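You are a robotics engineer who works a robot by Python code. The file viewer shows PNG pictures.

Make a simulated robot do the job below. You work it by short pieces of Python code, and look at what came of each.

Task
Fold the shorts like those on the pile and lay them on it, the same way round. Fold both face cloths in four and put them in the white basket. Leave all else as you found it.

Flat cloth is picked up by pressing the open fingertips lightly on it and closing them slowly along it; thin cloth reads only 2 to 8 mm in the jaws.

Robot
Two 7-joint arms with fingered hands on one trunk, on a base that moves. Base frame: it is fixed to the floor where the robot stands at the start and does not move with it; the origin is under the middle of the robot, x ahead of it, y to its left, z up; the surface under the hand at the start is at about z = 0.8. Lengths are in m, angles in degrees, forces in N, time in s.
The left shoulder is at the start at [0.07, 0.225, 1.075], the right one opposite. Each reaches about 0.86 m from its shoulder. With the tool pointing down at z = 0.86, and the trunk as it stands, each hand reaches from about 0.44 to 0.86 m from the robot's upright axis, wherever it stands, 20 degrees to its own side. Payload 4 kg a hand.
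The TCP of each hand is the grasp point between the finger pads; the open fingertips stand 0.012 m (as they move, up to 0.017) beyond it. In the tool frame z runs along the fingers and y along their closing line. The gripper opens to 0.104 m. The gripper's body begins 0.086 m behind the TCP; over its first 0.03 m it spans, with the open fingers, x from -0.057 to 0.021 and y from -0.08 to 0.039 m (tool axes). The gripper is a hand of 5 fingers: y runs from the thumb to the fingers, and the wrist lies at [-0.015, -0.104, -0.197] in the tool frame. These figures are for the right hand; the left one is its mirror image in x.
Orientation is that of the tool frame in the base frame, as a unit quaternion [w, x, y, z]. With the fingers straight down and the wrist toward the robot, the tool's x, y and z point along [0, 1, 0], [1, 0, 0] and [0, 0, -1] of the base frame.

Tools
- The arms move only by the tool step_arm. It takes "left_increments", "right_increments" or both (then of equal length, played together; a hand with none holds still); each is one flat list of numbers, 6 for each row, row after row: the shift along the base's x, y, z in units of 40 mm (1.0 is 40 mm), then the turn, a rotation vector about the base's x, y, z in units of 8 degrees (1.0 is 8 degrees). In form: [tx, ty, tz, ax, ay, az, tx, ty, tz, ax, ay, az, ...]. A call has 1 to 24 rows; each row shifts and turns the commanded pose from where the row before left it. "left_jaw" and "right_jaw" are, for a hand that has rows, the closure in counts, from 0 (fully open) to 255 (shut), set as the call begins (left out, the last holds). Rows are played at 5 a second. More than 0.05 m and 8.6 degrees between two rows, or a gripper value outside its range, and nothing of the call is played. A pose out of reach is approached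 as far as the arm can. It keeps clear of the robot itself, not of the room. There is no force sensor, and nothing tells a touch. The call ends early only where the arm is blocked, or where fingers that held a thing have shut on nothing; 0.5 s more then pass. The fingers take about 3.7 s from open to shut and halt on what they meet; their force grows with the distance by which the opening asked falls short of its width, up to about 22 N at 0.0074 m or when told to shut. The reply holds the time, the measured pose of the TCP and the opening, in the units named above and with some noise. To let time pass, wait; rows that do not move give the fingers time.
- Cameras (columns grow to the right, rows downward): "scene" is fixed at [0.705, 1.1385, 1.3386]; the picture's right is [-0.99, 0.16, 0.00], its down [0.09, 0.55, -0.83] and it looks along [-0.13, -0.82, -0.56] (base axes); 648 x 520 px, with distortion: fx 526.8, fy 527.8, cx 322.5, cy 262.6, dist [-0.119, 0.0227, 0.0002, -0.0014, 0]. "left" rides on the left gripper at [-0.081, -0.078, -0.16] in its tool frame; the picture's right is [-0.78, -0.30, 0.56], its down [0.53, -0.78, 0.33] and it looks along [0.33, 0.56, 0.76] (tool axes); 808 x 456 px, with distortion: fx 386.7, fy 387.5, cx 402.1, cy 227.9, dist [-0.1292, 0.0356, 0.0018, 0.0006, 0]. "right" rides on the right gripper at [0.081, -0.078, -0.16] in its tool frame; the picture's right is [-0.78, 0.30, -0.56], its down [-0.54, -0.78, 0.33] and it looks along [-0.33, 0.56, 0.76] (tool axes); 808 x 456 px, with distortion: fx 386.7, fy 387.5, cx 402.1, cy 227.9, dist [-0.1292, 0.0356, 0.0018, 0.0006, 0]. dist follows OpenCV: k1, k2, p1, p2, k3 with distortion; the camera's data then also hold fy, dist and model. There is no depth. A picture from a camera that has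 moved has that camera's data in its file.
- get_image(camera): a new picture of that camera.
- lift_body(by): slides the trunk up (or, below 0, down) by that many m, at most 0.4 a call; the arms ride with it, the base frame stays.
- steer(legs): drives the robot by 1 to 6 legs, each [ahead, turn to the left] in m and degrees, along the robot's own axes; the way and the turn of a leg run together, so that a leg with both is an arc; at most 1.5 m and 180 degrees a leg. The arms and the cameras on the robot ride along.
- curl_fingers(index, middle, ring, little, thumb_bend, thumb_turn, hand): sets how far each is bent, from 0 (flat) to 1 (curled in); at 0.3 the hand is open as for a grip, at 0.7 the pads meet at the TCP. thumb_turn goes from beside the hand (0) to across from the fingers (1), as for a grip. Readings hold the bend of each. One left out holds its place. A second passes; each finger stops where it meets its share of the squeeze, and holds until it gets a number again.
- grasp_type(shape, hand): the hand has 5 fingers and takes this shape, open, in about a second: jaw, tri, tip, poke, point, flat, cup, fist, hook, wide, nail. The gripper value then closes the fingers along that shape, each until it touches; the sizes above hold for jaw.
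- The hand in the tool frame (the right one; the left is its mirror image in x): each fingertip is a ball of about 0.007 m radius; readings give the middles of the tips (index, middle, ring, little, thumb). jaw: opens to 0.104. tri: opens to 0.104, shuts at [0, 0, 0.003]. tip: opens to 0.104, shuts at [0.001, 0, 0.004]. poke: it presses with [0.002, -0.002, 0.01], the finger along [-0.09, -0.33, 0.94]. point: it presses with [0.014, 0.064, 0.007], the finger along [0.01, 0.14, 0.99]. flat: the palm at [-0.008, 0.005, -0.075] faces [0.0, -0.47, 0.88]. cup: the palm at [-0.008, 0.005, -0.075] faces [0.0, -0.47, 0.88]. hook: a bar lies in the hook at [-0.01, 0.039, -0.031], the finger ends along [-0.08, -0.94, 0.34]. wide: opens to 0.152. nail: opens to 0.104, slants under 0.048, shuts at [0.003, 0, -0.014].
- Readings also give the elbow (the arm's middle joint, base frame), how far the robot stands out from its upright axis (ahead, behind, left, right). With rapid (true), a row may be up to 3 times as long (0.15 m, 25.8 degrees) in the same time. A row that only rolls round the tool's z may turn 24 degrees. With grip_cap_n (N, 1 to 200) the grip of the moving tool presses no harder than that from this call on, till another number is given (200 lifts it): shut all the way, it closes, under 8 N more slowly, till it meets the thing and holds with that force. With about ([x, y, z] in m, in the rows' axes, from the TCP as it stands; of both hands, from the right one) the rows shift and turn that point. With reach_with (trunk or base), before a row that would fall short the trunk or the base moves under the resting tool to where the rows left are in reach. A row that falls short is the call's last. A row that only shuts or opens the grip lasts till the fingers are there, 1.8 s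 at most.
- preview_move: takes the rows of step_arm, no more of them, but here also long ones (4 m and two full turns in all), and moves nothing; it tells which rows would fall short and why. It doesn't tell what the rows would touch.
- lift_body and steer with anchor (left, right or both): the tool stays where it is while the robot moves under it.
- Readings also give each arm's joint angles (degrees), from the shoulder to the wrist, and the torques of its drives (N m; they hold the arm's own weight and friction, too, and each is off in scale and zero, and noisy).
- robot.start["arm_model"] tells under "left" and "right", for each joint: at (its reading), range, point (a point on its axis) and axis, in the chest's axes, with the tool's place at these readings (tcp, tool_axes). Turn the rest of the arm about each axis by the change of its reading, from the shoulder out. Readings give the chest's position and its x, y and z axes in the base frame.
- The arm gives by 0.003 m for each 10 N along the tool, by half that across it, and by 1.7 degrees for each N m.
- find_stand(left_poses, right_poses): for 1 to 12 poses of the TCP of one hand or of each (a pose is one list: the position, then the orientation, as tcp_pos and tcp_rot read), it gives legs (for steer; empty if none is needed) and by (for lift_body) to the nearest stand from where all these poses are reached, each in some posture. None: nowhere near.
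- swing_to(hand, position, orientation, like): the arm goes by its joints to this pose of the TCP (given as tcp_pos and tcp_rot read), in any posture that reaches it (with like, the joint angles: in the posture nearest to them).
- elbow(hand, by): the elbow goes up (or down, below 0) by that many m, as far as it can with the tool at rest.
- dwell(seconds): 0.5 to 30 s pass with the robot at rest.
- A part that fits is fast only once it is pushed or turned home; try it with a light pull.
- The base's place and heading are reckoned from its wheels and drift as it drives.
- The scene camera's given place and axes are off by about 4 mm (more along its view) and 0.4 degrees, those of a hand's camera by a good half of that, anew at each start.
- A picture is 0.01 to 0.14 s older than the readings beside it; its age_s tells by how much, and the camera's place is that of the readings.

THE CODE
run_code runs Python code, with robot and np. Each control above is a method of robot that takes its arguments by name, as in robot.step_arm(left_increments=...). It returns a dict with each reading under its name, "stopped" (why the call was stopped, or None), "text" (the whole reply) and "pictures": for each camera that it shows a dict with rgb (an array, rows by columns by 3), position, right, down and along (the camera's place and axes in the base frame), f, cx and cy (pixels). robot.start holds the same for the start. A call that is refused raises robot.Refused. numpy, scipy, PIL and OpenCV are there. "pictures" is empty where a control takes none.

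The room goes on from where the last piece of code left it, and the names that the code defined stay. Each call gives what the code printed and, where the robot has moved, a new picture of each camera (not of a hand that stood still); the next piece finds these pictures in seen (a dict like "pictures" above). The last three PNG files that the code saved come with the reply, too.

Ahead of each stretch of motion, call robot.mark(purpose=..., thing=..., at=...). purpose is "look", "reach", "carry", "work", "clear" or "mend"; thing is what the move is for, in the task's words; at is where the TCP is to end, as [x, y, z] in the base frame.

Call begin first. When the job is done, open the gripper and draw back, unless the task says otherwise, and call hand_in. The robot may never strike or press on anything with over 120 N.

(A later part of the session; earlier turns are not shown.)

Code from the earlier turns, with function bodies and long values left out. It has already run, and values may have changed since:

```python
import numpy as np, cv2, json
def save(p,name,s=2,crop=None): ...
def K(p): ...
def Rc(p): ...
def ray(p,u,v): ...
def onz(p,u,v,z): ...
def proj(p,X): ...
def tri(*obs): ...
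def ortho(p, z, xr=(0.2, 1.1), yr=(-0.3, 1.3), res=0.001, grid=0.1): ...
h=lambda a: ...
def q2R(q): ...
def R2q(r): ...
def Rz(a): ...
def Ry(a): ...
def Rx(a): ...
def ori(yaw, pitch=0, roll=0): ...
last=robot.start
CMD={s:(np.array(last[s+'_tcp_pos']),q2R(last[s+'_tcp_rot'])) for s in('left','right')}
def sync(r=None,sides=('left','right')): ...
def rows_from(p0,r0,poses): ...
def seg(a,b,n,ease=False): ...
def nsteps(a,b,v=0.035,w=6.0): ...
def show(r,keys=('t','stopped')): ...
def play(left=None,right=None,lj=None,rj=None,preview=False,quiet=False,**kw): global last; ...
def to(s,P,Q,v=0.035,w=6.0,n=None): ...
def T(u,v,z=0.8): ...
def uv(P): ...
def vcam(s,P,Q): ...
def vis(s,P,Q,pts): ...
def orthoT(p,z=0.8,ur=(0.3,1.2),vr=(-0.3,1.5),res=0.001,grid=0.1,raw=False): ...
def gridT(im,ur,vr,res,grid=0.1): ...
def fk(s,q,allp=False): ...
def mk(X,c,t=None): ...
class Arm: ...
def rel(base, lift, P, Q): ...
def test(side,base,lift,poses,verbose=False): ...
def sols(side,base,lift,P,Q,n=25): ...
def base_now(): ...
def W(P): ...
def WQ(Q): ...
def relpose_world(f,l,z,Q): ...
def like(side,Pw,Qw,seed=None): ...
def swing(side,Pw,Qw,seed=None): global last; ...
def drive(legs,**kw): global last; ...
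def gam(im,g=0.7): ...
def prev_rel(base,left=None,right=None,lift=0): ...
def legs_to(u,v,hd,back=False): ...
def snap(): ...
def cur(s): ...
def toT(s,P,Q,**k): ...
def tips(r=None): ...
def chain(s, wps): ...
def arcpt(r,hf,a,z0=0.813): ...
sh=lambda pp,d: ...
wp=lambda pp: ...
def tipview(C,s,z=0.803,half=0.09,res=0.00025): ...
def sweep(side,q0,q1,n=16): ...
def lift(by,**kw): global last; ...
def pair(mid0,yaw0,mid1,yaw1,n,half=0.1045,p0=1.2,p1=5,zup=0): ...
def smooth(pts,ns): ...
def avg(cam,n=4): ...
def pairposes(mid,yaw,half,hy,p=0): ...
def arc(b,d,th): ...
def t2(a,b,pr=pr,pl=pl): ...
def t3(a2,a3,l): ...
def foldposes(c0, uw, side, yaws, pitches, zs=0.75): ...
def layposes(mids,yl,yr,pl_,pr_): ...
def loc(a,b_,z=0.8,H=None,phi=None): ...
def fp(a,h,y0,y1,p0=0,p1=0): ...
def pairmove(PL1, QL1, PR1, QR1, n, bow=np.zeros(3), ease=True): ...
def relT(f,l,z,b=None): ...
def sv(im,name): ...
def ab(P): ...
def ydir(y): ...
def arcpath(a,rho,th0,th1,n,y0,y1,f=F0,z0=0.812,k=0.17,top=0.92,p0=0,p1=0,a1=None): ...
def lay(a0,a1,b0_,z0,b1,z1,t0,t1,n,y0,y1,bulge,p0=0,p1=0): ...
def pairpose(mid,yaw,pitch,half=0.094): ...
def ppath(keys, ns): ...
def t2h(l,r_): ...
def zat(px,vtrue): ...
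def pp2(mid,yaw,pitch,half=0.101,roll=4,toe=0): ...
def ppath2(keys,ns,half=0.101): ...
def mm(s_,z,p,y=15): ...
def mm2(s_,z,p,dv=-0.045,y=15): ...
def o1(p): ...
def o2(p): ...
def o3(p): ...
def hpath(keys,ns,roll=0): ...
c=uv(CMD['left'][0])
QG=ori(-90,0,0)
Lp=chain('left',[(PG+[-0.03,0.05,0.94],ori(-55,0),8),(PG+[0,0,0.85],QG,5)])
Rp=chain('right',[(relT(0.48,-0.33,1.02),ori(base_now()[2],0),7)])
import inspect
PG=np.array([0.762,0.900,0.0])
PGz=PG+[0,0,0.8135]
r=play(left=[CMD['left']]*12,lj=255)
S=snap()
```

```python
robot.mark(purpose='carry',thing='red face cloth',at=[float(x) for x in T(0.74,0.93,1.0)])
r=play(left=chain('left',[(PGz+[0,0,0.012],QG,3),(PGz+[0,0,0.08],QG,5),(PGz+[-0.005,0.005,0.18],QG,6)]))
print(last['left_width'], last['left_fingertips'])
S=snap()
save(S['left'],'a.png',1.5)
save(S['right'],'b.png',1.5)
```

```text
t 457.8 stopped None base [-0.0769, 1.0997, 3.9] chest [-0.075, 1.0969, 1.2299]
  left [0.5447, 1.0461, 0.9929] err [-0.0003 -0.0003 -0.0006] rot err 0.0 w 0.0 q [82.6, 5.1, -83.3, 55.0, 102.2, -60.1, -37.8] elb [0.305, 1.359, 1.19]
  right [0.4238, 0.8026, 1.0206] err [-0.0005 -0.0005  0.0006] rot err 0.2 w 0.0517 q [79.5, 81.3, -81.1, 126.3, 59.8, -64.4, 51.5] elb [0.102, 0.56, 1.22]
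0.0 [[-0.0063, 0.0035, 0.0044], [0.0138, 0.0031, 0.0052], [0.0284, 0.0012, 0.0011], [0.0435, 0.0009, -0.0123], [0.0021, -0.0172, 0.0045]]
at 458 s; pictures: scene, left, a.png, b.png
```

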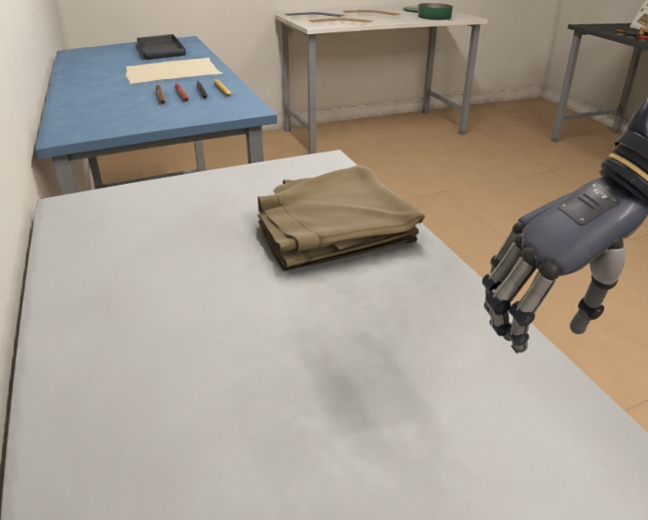

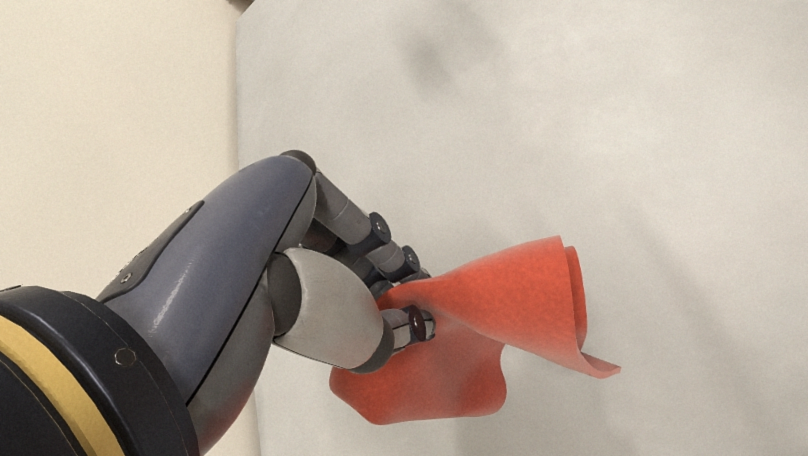

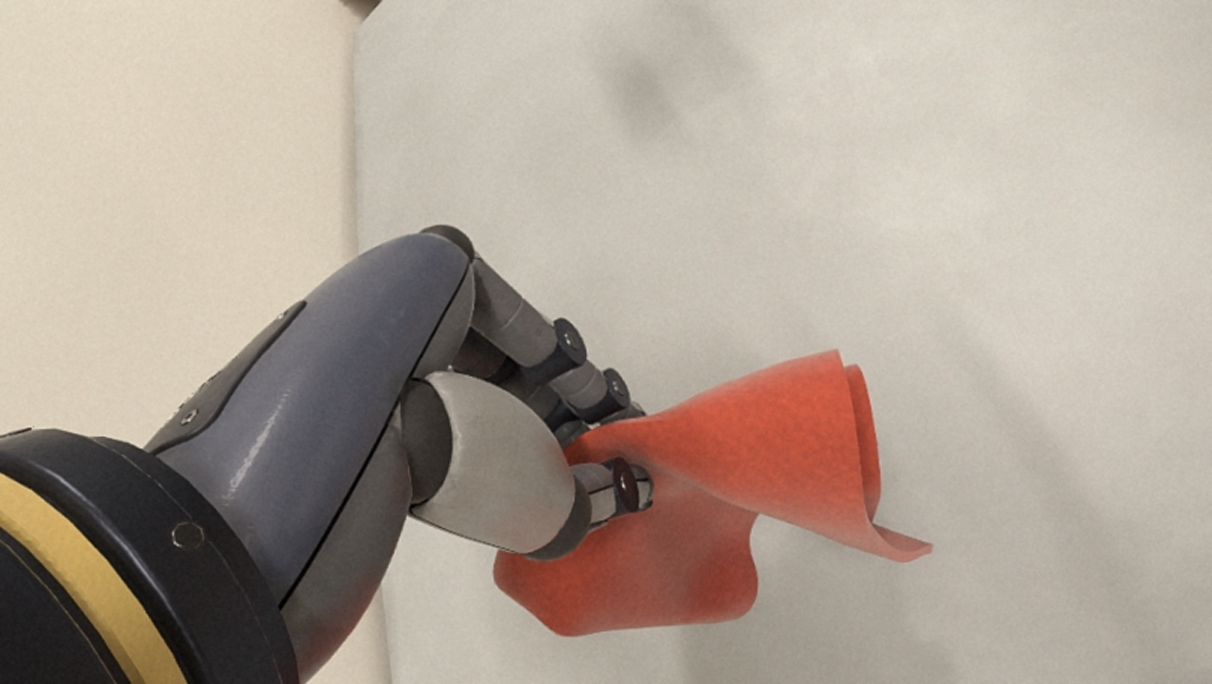

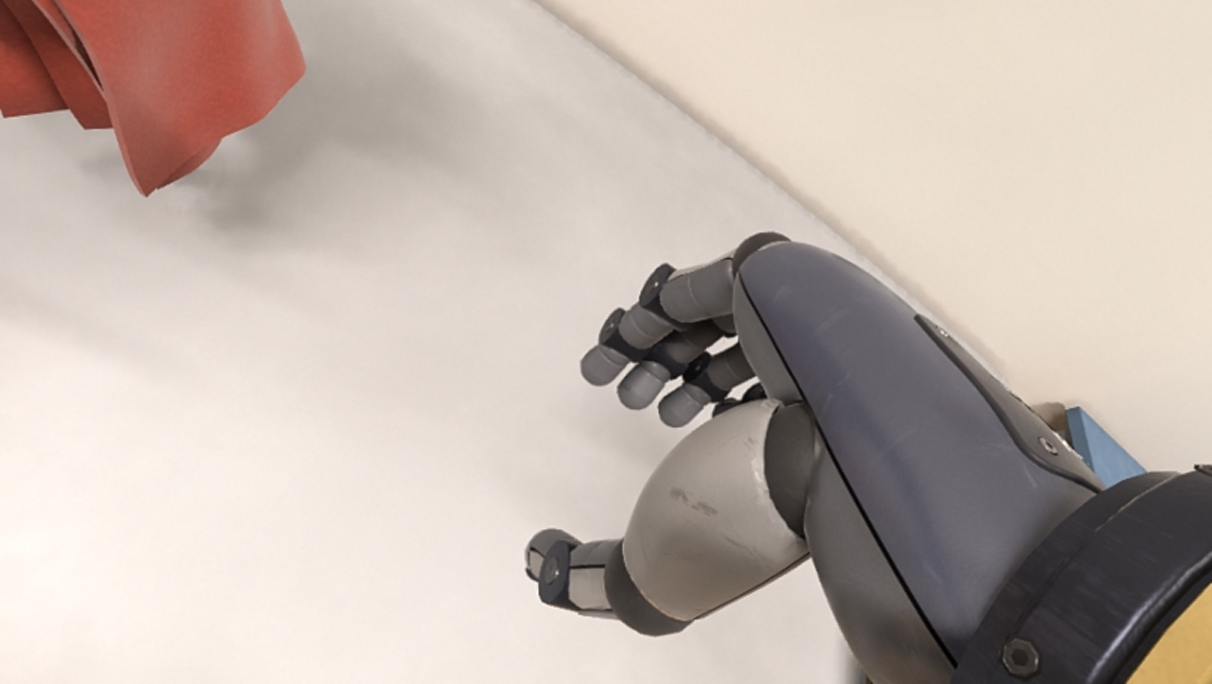

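```python
c0=uv(CMD['left'][0])
keysC=[(c0[0],c0[1],c0[2],-90,0),(0.725,0.965,1.05,-90,0),(0.63,1.15,1.065,-90,0),(0.565,1.295,1.058,-90,-2),(0.55,1.34,1.04,-90,-3)]
pC=hpath(keysC,[4,7,6,4])
print(len(pC), max(np.linalg.norm(np.array(b[0])-np.array(a[0])) for a,b in zip([CMD['left']]+pC[:-1],pC)))
r=play(left=pC,preview=True)
print(uv(pC[0][0]),uv(pC[-1][0]))
```

```text
21 0.03263410687976117
every row is in reach
left fingertips at the last pose, as now bent (base frame): [[0.244, 1.422, 1.036], [0.263, 1.427, 1.035], [0.276, 1.432, 1.039], [0.291, 1.434, 1.052], [0.247, 1.444, 1.037]]
[0.7505 0.917  1.012 ] [0.55 1.34 1.04]
at 459 s; pictures: scene
```

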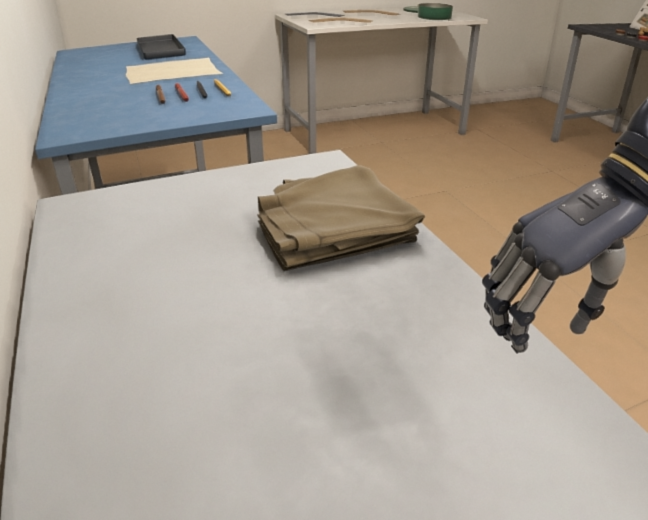

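```python
robot.mark(purpose='carry',thing='red face cloth',at=[float(x) for x in T(0.54,1.165,0.843)])
r=play(left=pC)
S=snap()
save(S['left'],'a.png',1.5)
sv(orthoT(S['left'],z=0.88,ur=(0.35,0.75),vr=(1.05,1.5),res=0.0005,grid=0.05),'b.png')
```

```text
t 464.1 stopped None base [-0.0769, 1.0997, 3.9] chest [-0.0749, 1.097, 1.2288]
  left [0.2494, 1.4274, 1.039] err [-0.      0.0006 -0.001 ] rot err 0.2 w 0.0 q [79.7, 92.2, -77.4, 125.5, 118.0, -69.5, -52.9] elb [-0.037, 1.657, 1.232]
  right [0.4239, 0.8027, 1.0205] err [-0.0004 -0.0004  0.0005] rot err 0.2 w 0.0517 q [79.6, 81.3, -81.1, 126.3, 59.9, -64.6, 51.4] elb [0.102, 0.56, 1.219]
at 464 s; pictures: scene, left, a.png, b.png
```

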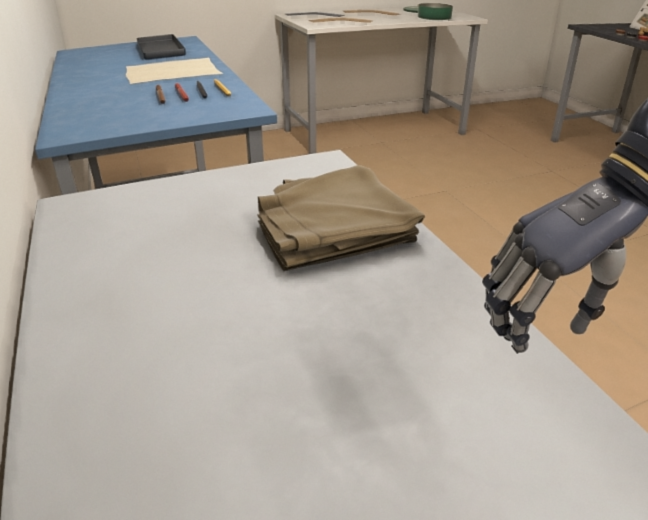

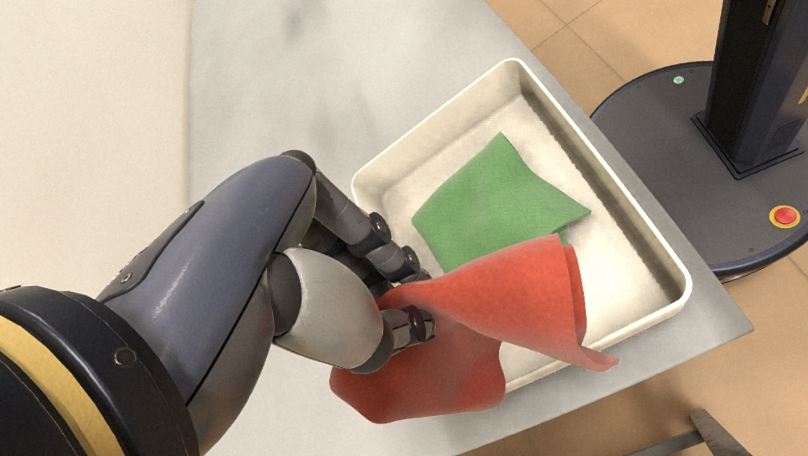

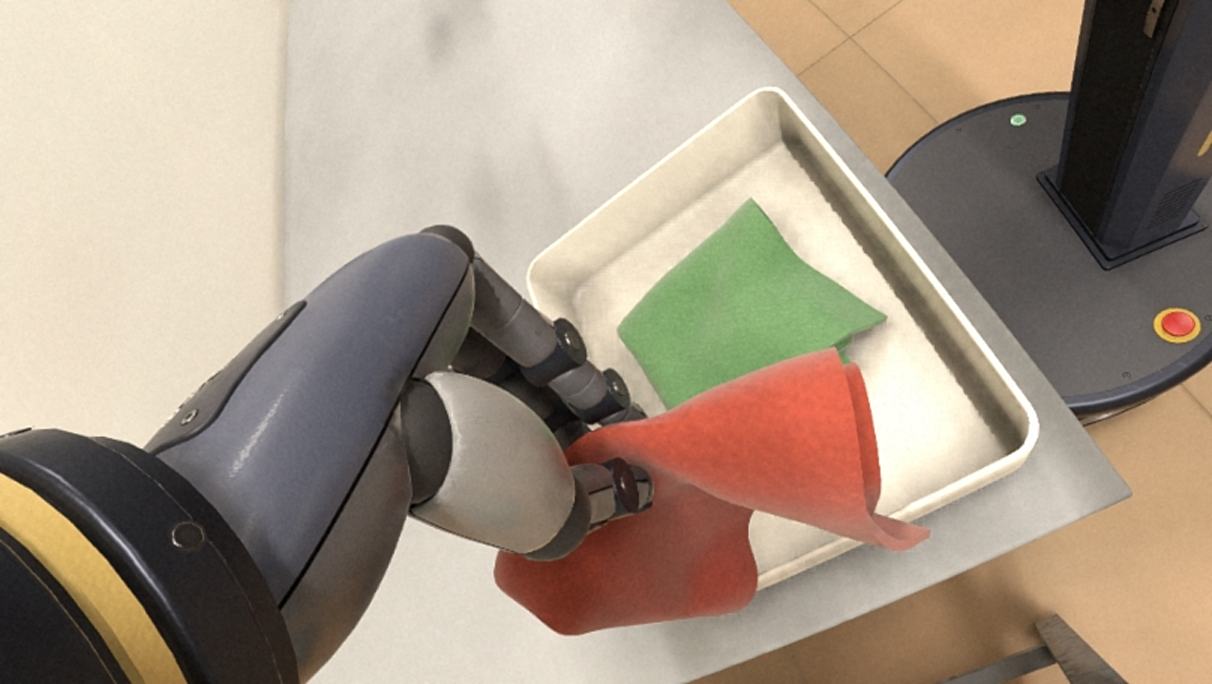

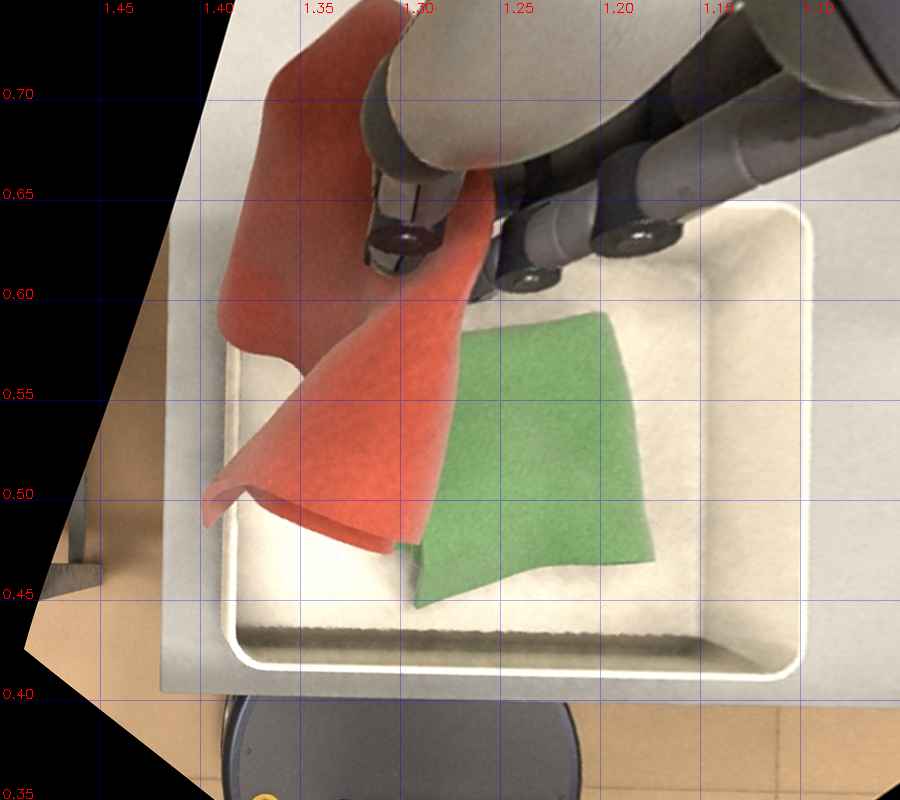

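```python
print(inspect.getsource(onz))
for name,px in (('near corner',(147/1.5,195/1.5)),('mid',(220/1.5,140/1.5)),('far corner',(305/1.5,68/1.5)),('thumb-side a',(85/1.5,128/1.5)),('thumb-side b',(2/1.5,115/1.5))):
    print(name)
    for z in (0.82,0.835,0.85,0.865):
        P=onz(S['right'],px,z);d=uv(P)-np.array([0.757,0.905,0.989]);print('   ',z,d.round(3),np.linalg.norm(d).round(3))
c=uv(last['left_tcp_pos'])
for name,px in (('near tip',(618,360)),('bulge',(500,410)),('far',(378,422)),('far2',(332,380)),('ridge near',(560,236))):
    print(name)
    for z in (0.88,0.9,0.92,0.95,1.0):
        P=onz(S['left'],px,z);d=uv(P)-c;print('   ',z,d.round(3),np.linalg.norm(d).round(3))
save(S['right'],'a.png',1.5)
sv(orthoT(S['left'],z=0.815,ur=(0.35,0.75),vr=(1.05,1.5),res=0.0005,grid=0.05),'b.png')
```

```text
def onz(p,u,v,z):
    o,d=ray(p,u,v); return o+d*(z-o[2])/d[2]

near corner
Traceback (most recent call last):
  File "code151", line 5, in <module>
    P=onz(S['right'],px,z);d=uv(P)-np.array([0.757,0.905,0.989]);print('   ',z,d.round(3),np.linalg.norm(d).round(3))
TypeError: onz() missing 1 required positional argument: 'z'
at 464 s; pictures: none, as the robot has not moved
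```

```python
for name,px in (('near corner',(147/1.5,195/1.5)),('mid',(220/1.5,140/1.5)),('far corner',(305/1.5,68/1.5)),('thumb-side a',(85/1.5,128/1.5)),('thumb-side b',(2/1.5,115/1.5))):
    print(name)
    for z in (0.82,0.835,0.85,0.865):
        P=onz(S['right'],*px,z);d=uv(P)-np.array([0.757,0.905,0.989]);print('   ',z,d.round(3),np.linalg.norm(d).round(3))
c=uv(last['left_tcp_pos'])
for name,px in (('near tip',(618,360)),('bulge',(500,410)),('far',(378,422)),('far2',(332,380)),('ridge near',(560,236))):
    print(name)
    for z in (0.88,0.9,0.92,0.95,1.0):
        P=onz(S['left'],*px,z);d=uv(P)-c;print('   ',z,d.round(3),np.linalg.norm(d).round(3))
save(S['right'],'a.png',1.5)
sv(orthoT(S['left'],z=0.815,ur=(0.35,0.75),vr=(1.05,1.5),res=0.0005,grid=0.05),'b.png')
```

```text
near corner
    0.82 [-0.053  0.004 -0.169] 0.177
    0.835 [-0.06  -0.001 -0.154] 0.165
    0.85 [-0.068 -0.006 -0.139] 0.155
    0.865 [-0.076 -0.011 -0.124] 0.146
mid
    0.82 [ 0.006 -0.009 -0.169] 0.169
    0.835 [-0.004 -0.014 -0.154] 0.155
    0.85 [-0.014 -0.019 -0.139] 0.141
    0.865 [-0.025 -0.023 -0.124] 0.129
far corner
    0.82 [ 0.097 -0.024 -0.169] 0.196
    0.835 [ 0.083 -0.028 -0.154] 0.177
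    0.85 [ 0.069 -0.032 -0.139] 0.159
    0.865 [ 0.055 -0.036 -0.124] 0.141
thumb-side a
    0.82 [-0.03   0.053 -0.169] 0.18
    0.835 [-0.039  0.046 -0.154] 0.165
    0.85 [-0.047  0.038 -0.139] 0.152
    0.865 [-0.056  0.031 -0.124] 0.14
thumb-side b
    0.82 [-0.046  0.086 -0.169] 0.195
    0.835 [-0.053  0.077 -0.154] 0.18
    0.85 [-0.061  0.068 -0.139] 0.167
    0.865 [-0.069  0.06  -0.124] 0.154
near tip
    0.88 [-0.061  0.059 -0.159] 0.18
    0.9 [-0.062  0.06  -0.139] 0.164
    0.92 [-0.063  0.061 -0.119] 0.148
    0.95 [-0.065  0.062 -0.089] 0.126
    1.0 [-0.068  0.063 -0.039] 0.101
bulge
    0.88 [ 0.038  0.056 -0.159] 0.173
    0.9 [ 0.031  0.057 -0.139] 0.153
    0.92 [ 0.023  0.058 -0.119] 0.134
    0.95 [ 0.012  0.059 -0.089] 0.108
    1.0 [-0.006  0.061 -0.039] 0.073
far
    0.88 [ 0.156  0.024 -0.159] 0.224
    0.9 [ 0.141  0.027 -0.139] 0.2
    0.92 [ 0.126  0.03  -0.119] 0.176
    0.95 [ 0.104  0.034 -0.089] 0.141
    1.0 [ 0.068  0.041 -0.039] 0.088
far2
    0.88 [ 0.198 -0.034 -0.159] 0.256
    0.9 [ 0.18  -0.027 -0.139] 0.229
    0.92 [ 0.163 -0.021 -0.119] 0.203
    0.95 [ 0.137 -0.011 -0.089] 0.164
    1.0 [ 0.094  0.005 -0.039] 0.102
ridge near
    0.88 [-0.073 -0.044 -0.159] 0.18
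    0.9 [-0.073 -0.037 -0.139] 0.161
    0.92 [-0.074 -0.03  -0.119] 0.143
    0.95 [-0.074 -0.019 -0.089] 0.118
    1.0 [-0.076 -0.002 -0.039] 0.085
at 464 s; pictures: a.png, b.png
```

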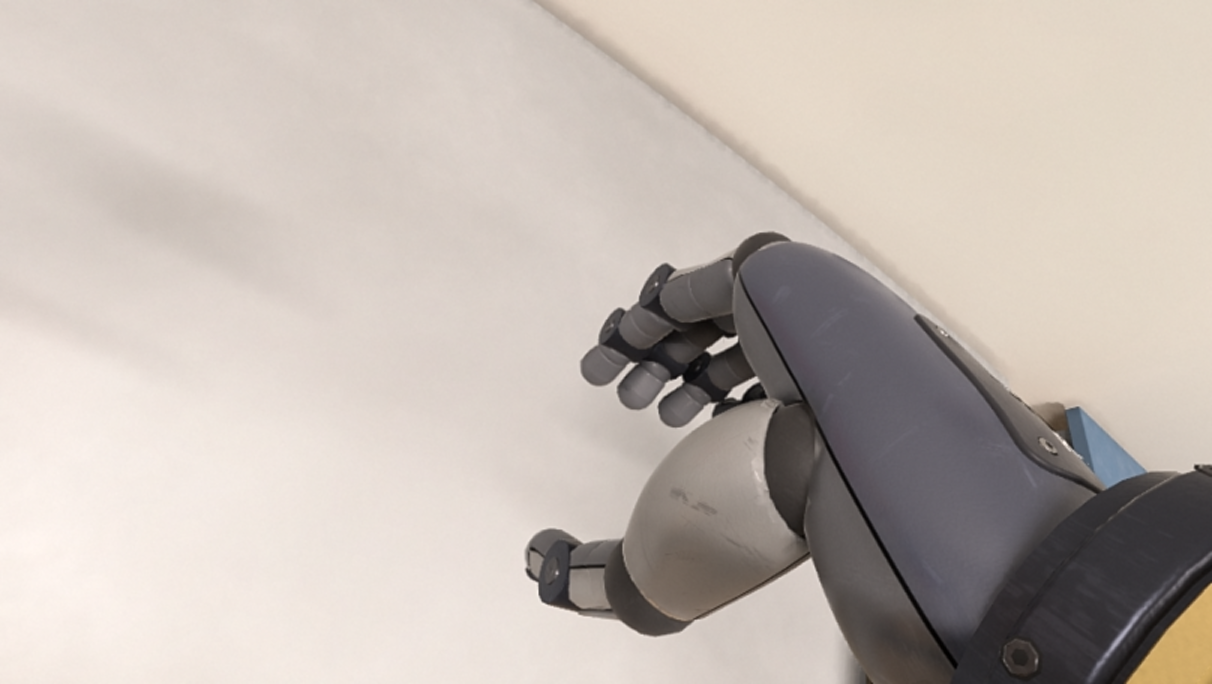

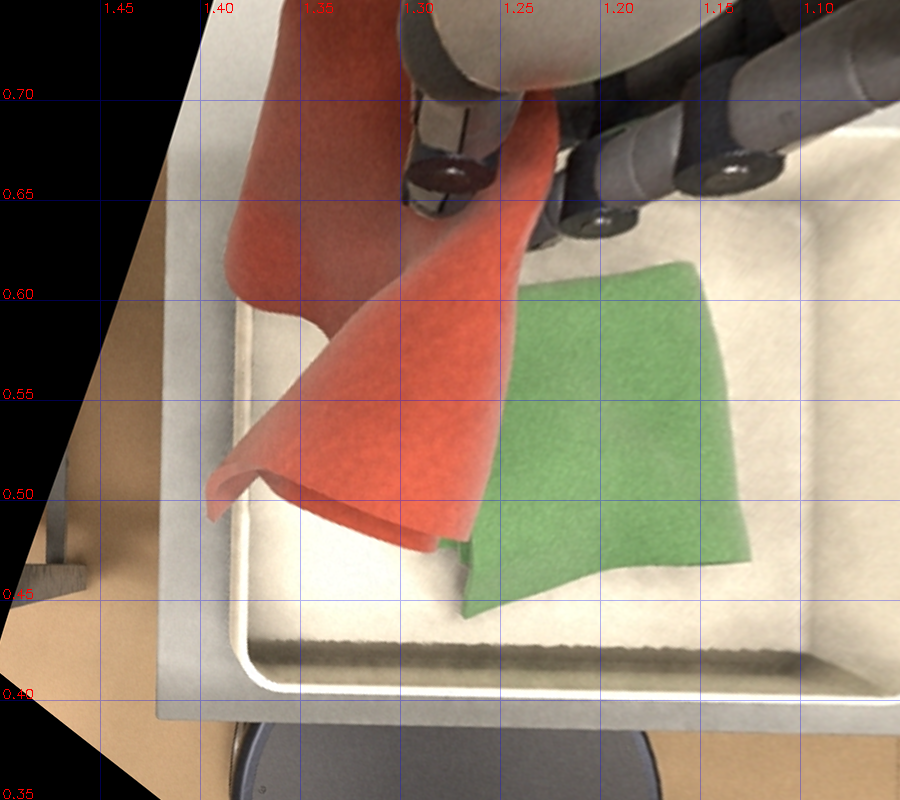

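```python
keysL=[(0.55,1.34,1.04,-90,-3),(0.538,1.342,0.982,-90,-6),(0.536,1.295,0.937,-90,-8),(0.536,1.23,0.882,-90,-6),(0.536,1.192,0.856,-90,-3),(0.536,1.168,0.843,-90,-3)]
pL=hpath(keysL,[5,4,5,3,3])
r=play(left=pL,preview=True)
if 'every row is in reach' in r['text']:
    robot.mark(purpose='carry',thing='red face cloth',at=[float(x) for x in T(0.536,1.168,0.843)])
    r=play(left=pL)
    S=snap()
    save(S['left'],'a.png',1.5)
    sv(orthoT(S['left'],z=0.825,ur=(0.38,0.72),vr=(1.05,1.42),res=0.0004,grid=0.05),'b.png')
```

```text
every row is in reach
left fingertips at the last pose, as now bent (base frame): [[0.267, 1.251, 0.839], [0.285, 1.256, 0.838], [0.299, 1.261, 0.842], [0.314, 1.263, 0.855], [0.27, 1.273, 0.84]]
t 469.7 stopped None base [-0.0769, 1.0997, 3.9] chest [-0.0756, 1.097, 1.2303]
  left [0.2718, 1.2559, 0.8444] err [-0.0009  0.      0.0014] rot err 0.4 w 0.0 q [62.4, 59.1, -95.9, 123.0, 71.7, -40.9, -18.9] elb [0.124, 1.61, 1.142]
  right [0.4236, 0.8028, 1.0206] err [-0.0007 -0.0003  0.0006] rot err 0.2 w 0.0517 q [79.4, 81.3, -81.2, 126.3, 59.7, -64.4, 51.6] elb [0.102, 0.56, 1.221]
at 470 s; pictures: scene, left, a.png, b.png
```

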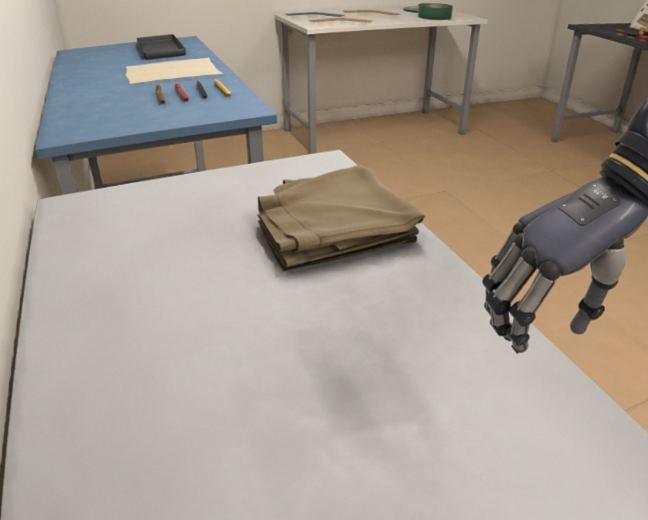

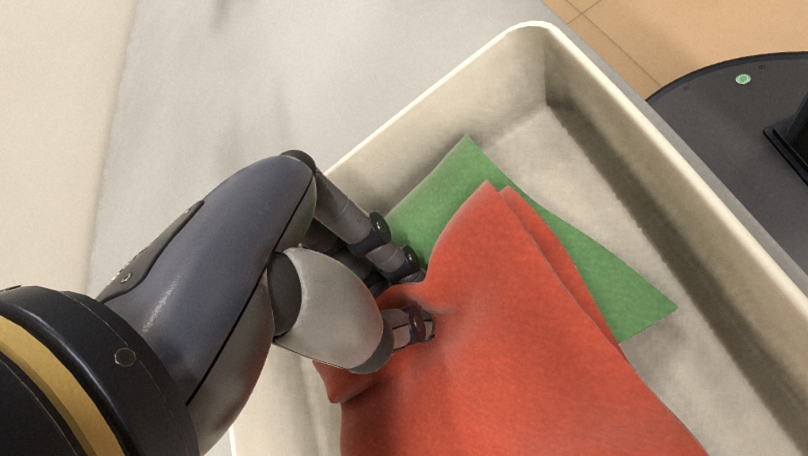

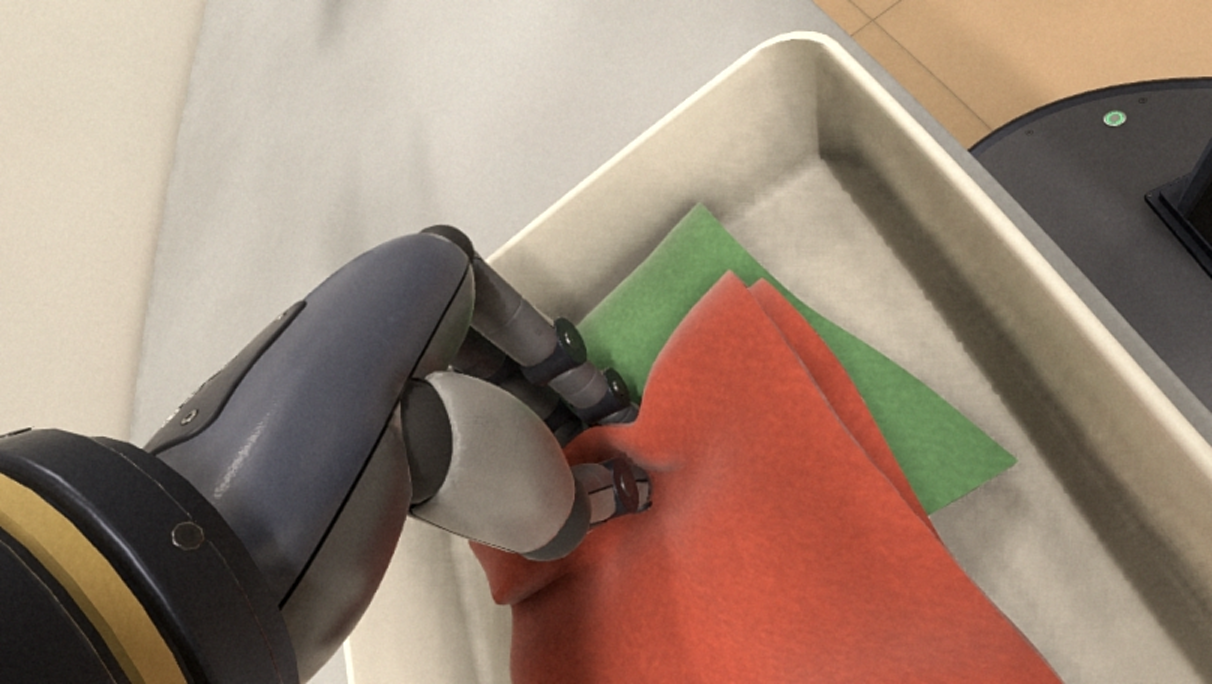

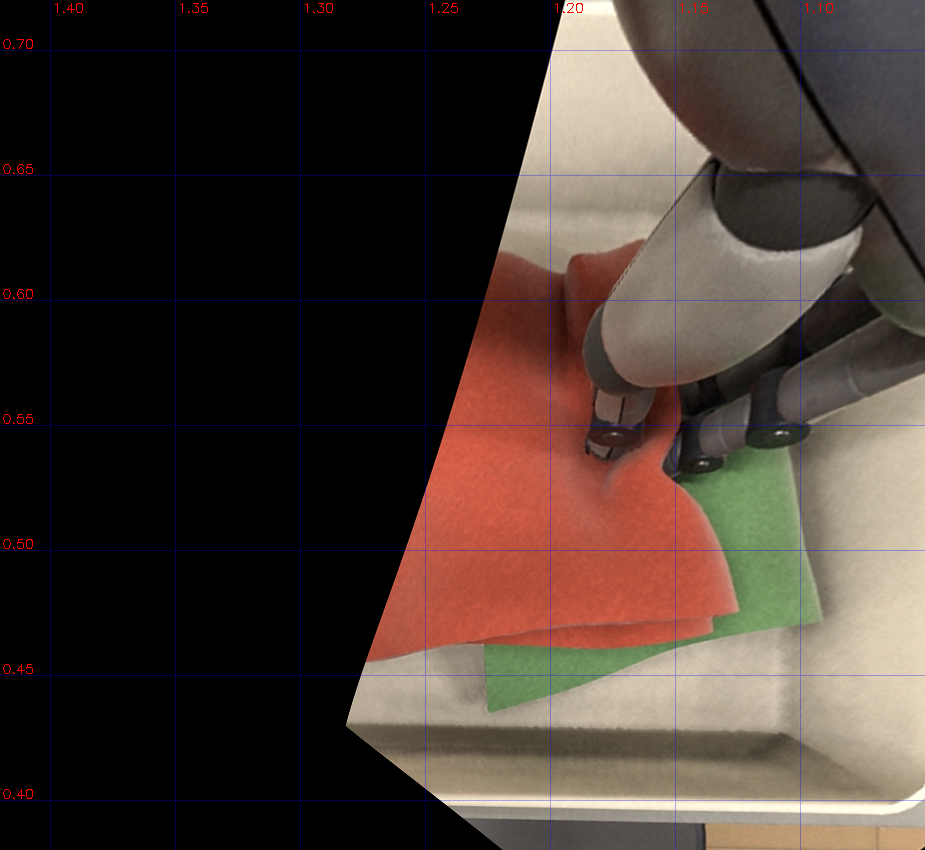

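```python
robot.mark(purpose='clear',thing='red face cloth',at=[float(x) for x in T(0.58,1.25,1.03)])
r=play(left=[CMD['left']]*7,lj=150)
keysU=[(0.536,1.168,0.843,-90,-3),(0.536,1.165,0.89,-90,-3),(0.55,1.195,0.96,-88,-2),(0.58,1.26,1.03,-80,0)]
r=play(left=hpath(keysU,[4,4,5]))
S=snap()
save(S['left'],'a.png',1.5)
sv(orthoT(S['left'],z=0.83,ur=(0.38,0.72),vr=(1.05,1.42),res=0.0004,grid=0.05),'b.png')
```

```text
t 472.0 stopped None base [-0.077, 1.0997, 3.9] chest [-0.0753, 1.0968, 1.2303]
  left [0.2721, 1.2547, 0.8434] err [-0.0006 -0.0012  0.0004] rot err 0.3 w 0.0449 q [62.3, 59.0, -95.9, 122.8, 71.6, -40.7, -18.9] elb [0.124, 1.61, 1.142]
  right [0.4238, 0.8026, 1.0205] err [-0.0005 -0.0005  0.0005] rot err 0.2 w 0.0517 q [79.4, 81.3, -81.2, 126.3, 59.7, -64.4, 51.5] elb [0.102, 0.56, 1.221]
t 475.2 stopped None base [-0.0769, 1.0997, 3.9] chest [-0.0748, 1.0969, 1.2303]
  left [0.2958, 1.3551, 1.0294] err [-0.0001 -0.0001 -0.0006] rot err 0.3 w 0.0435 q [78.3, 80.9, -78.2, 127.8, 105.9, -57.9, -29.7] elb [0.0269, 1.653, 1.22]
  right [0.4242, 0.8027, 1.0204] err [-0.0001 -0.0004  0.0004] rot err 0.2 w 0.0517 q [79.4, 81.3, -81.2, 126.3, 59.7, -64.4, 51.5] elb [0.102, 0.56, 1.221]
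at 475 s; pictures: scene, left, a.png, b.png
```

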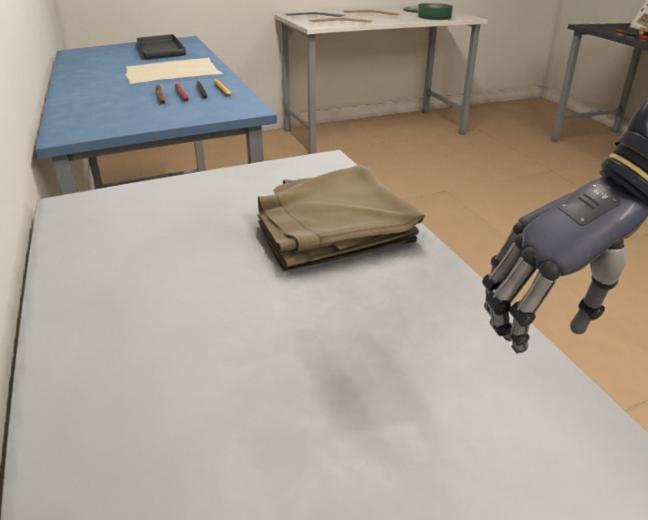

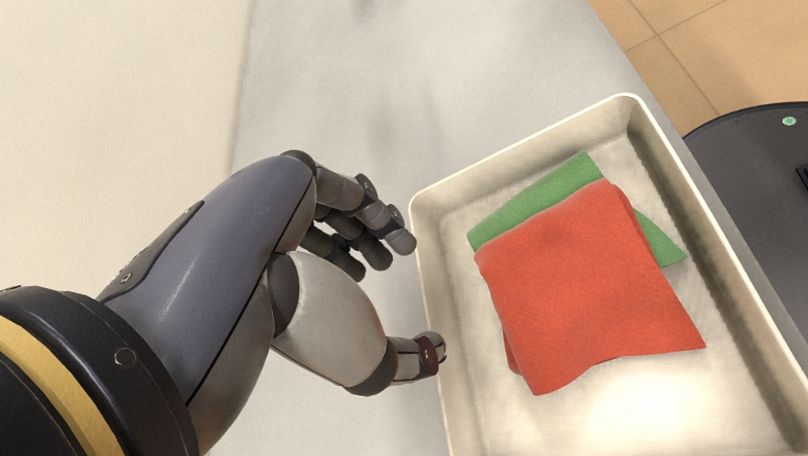

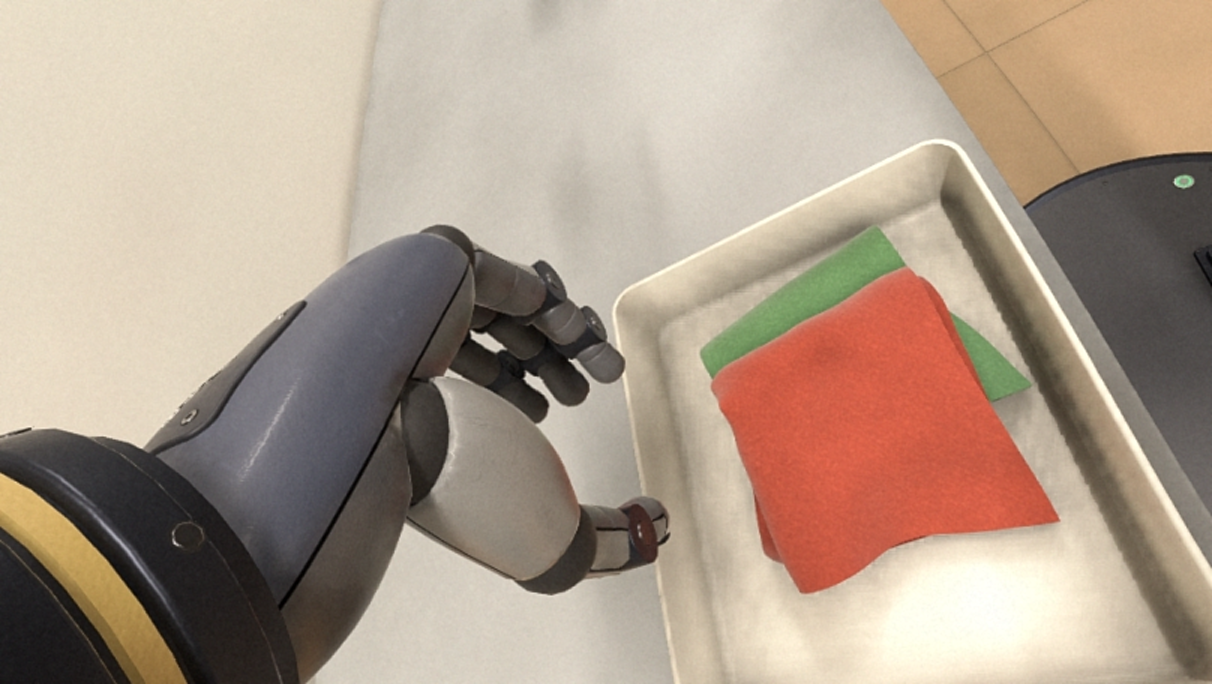

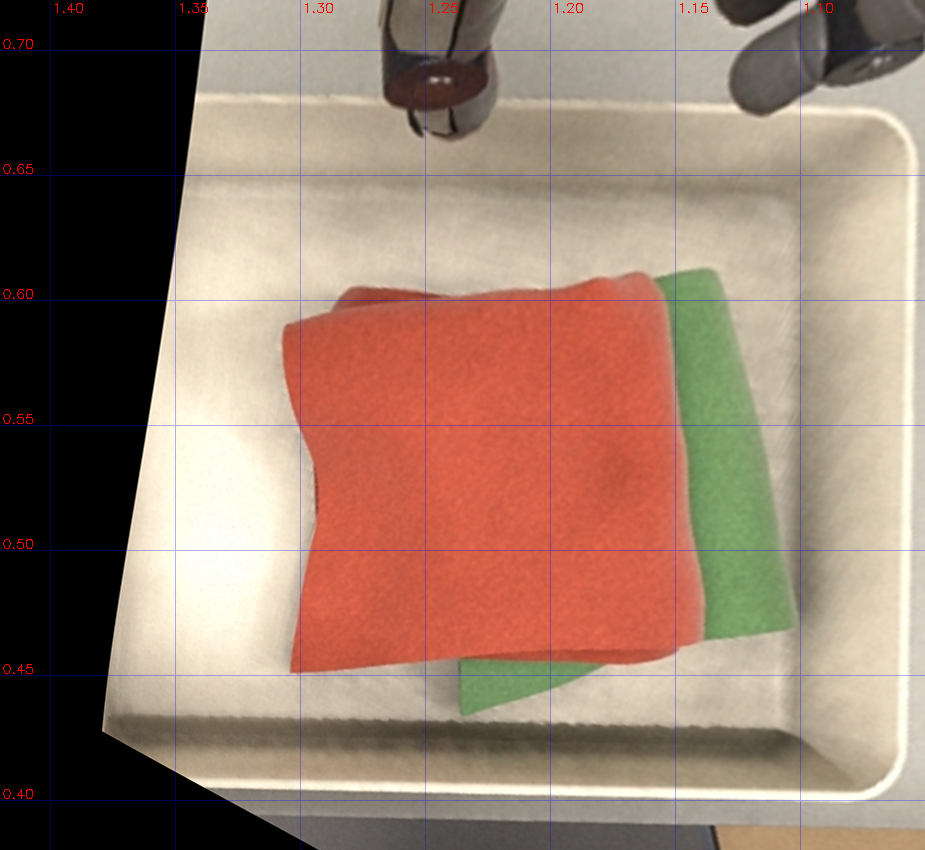

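```python
S1=S
keysB=[(0.58,1.26,1.03,-80,0),(0.55,1.31,1.06,-72,0),(0.50,1.37,1.08,-62,0)]
pB=hpath(keysB,[4,5])
r=play(left=pB,preview=True)
if 'every row is in reach' in r['text']:
    robot.mark(purpose='clear',thing='face cloths in the white basket',at=[float(x) for x in T(0.50,1.37,1.08)])
    r=play(left=pB,right=[CMD['right']]*len(pB),lj=0,rj=0)
    S=snap()
    save(S['left'],'a.png',1.5)
    sv(orthoT(S['left'],z=0.83,ur=(0.38,0.72),vr=(1.05,1.42),res=0.0004,grid=0.05),'b.png')
    save(S['scene'],'c.png',4,(230,140,450,290))
```

```text
every row is in reach
left fingertips at the last pose, as now bent (base frame): [[0.208, 1.419, 1.076], [0.221, 1.43, 1.076], [0.233, 1.441, 1.08], [0.245, 1.449, 1.092], [0.175, 1.467, 1.077]]
t 477.4 stopped None base [-0.0769, 1.0997, 3.9] chest [-0.0755, 1.0969, 1.23]
  left [0.1929, 1.4452, 1.0792] err [-0.0012 -0.0002 -0.0008] rot err 0.4 w 0.0983 q [86.1, 114.2, -76.2, 138.6, 117.6, -63.0, -32.4] elb [-0.16, 1.626, 1.243]
  right [0.4236, 0.8027, 1.0207] err [-0.0007 -0.0004  0.0007] rot err 0.2 w 0.0962 q [79.5, 81.3, -81.2, 126.3, 59.8, -64.4, 51.5] elb [0.102, 0.56, 1.22]
at 478 s; pictures: scene, right, left, a.png, b.png, c.png
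```

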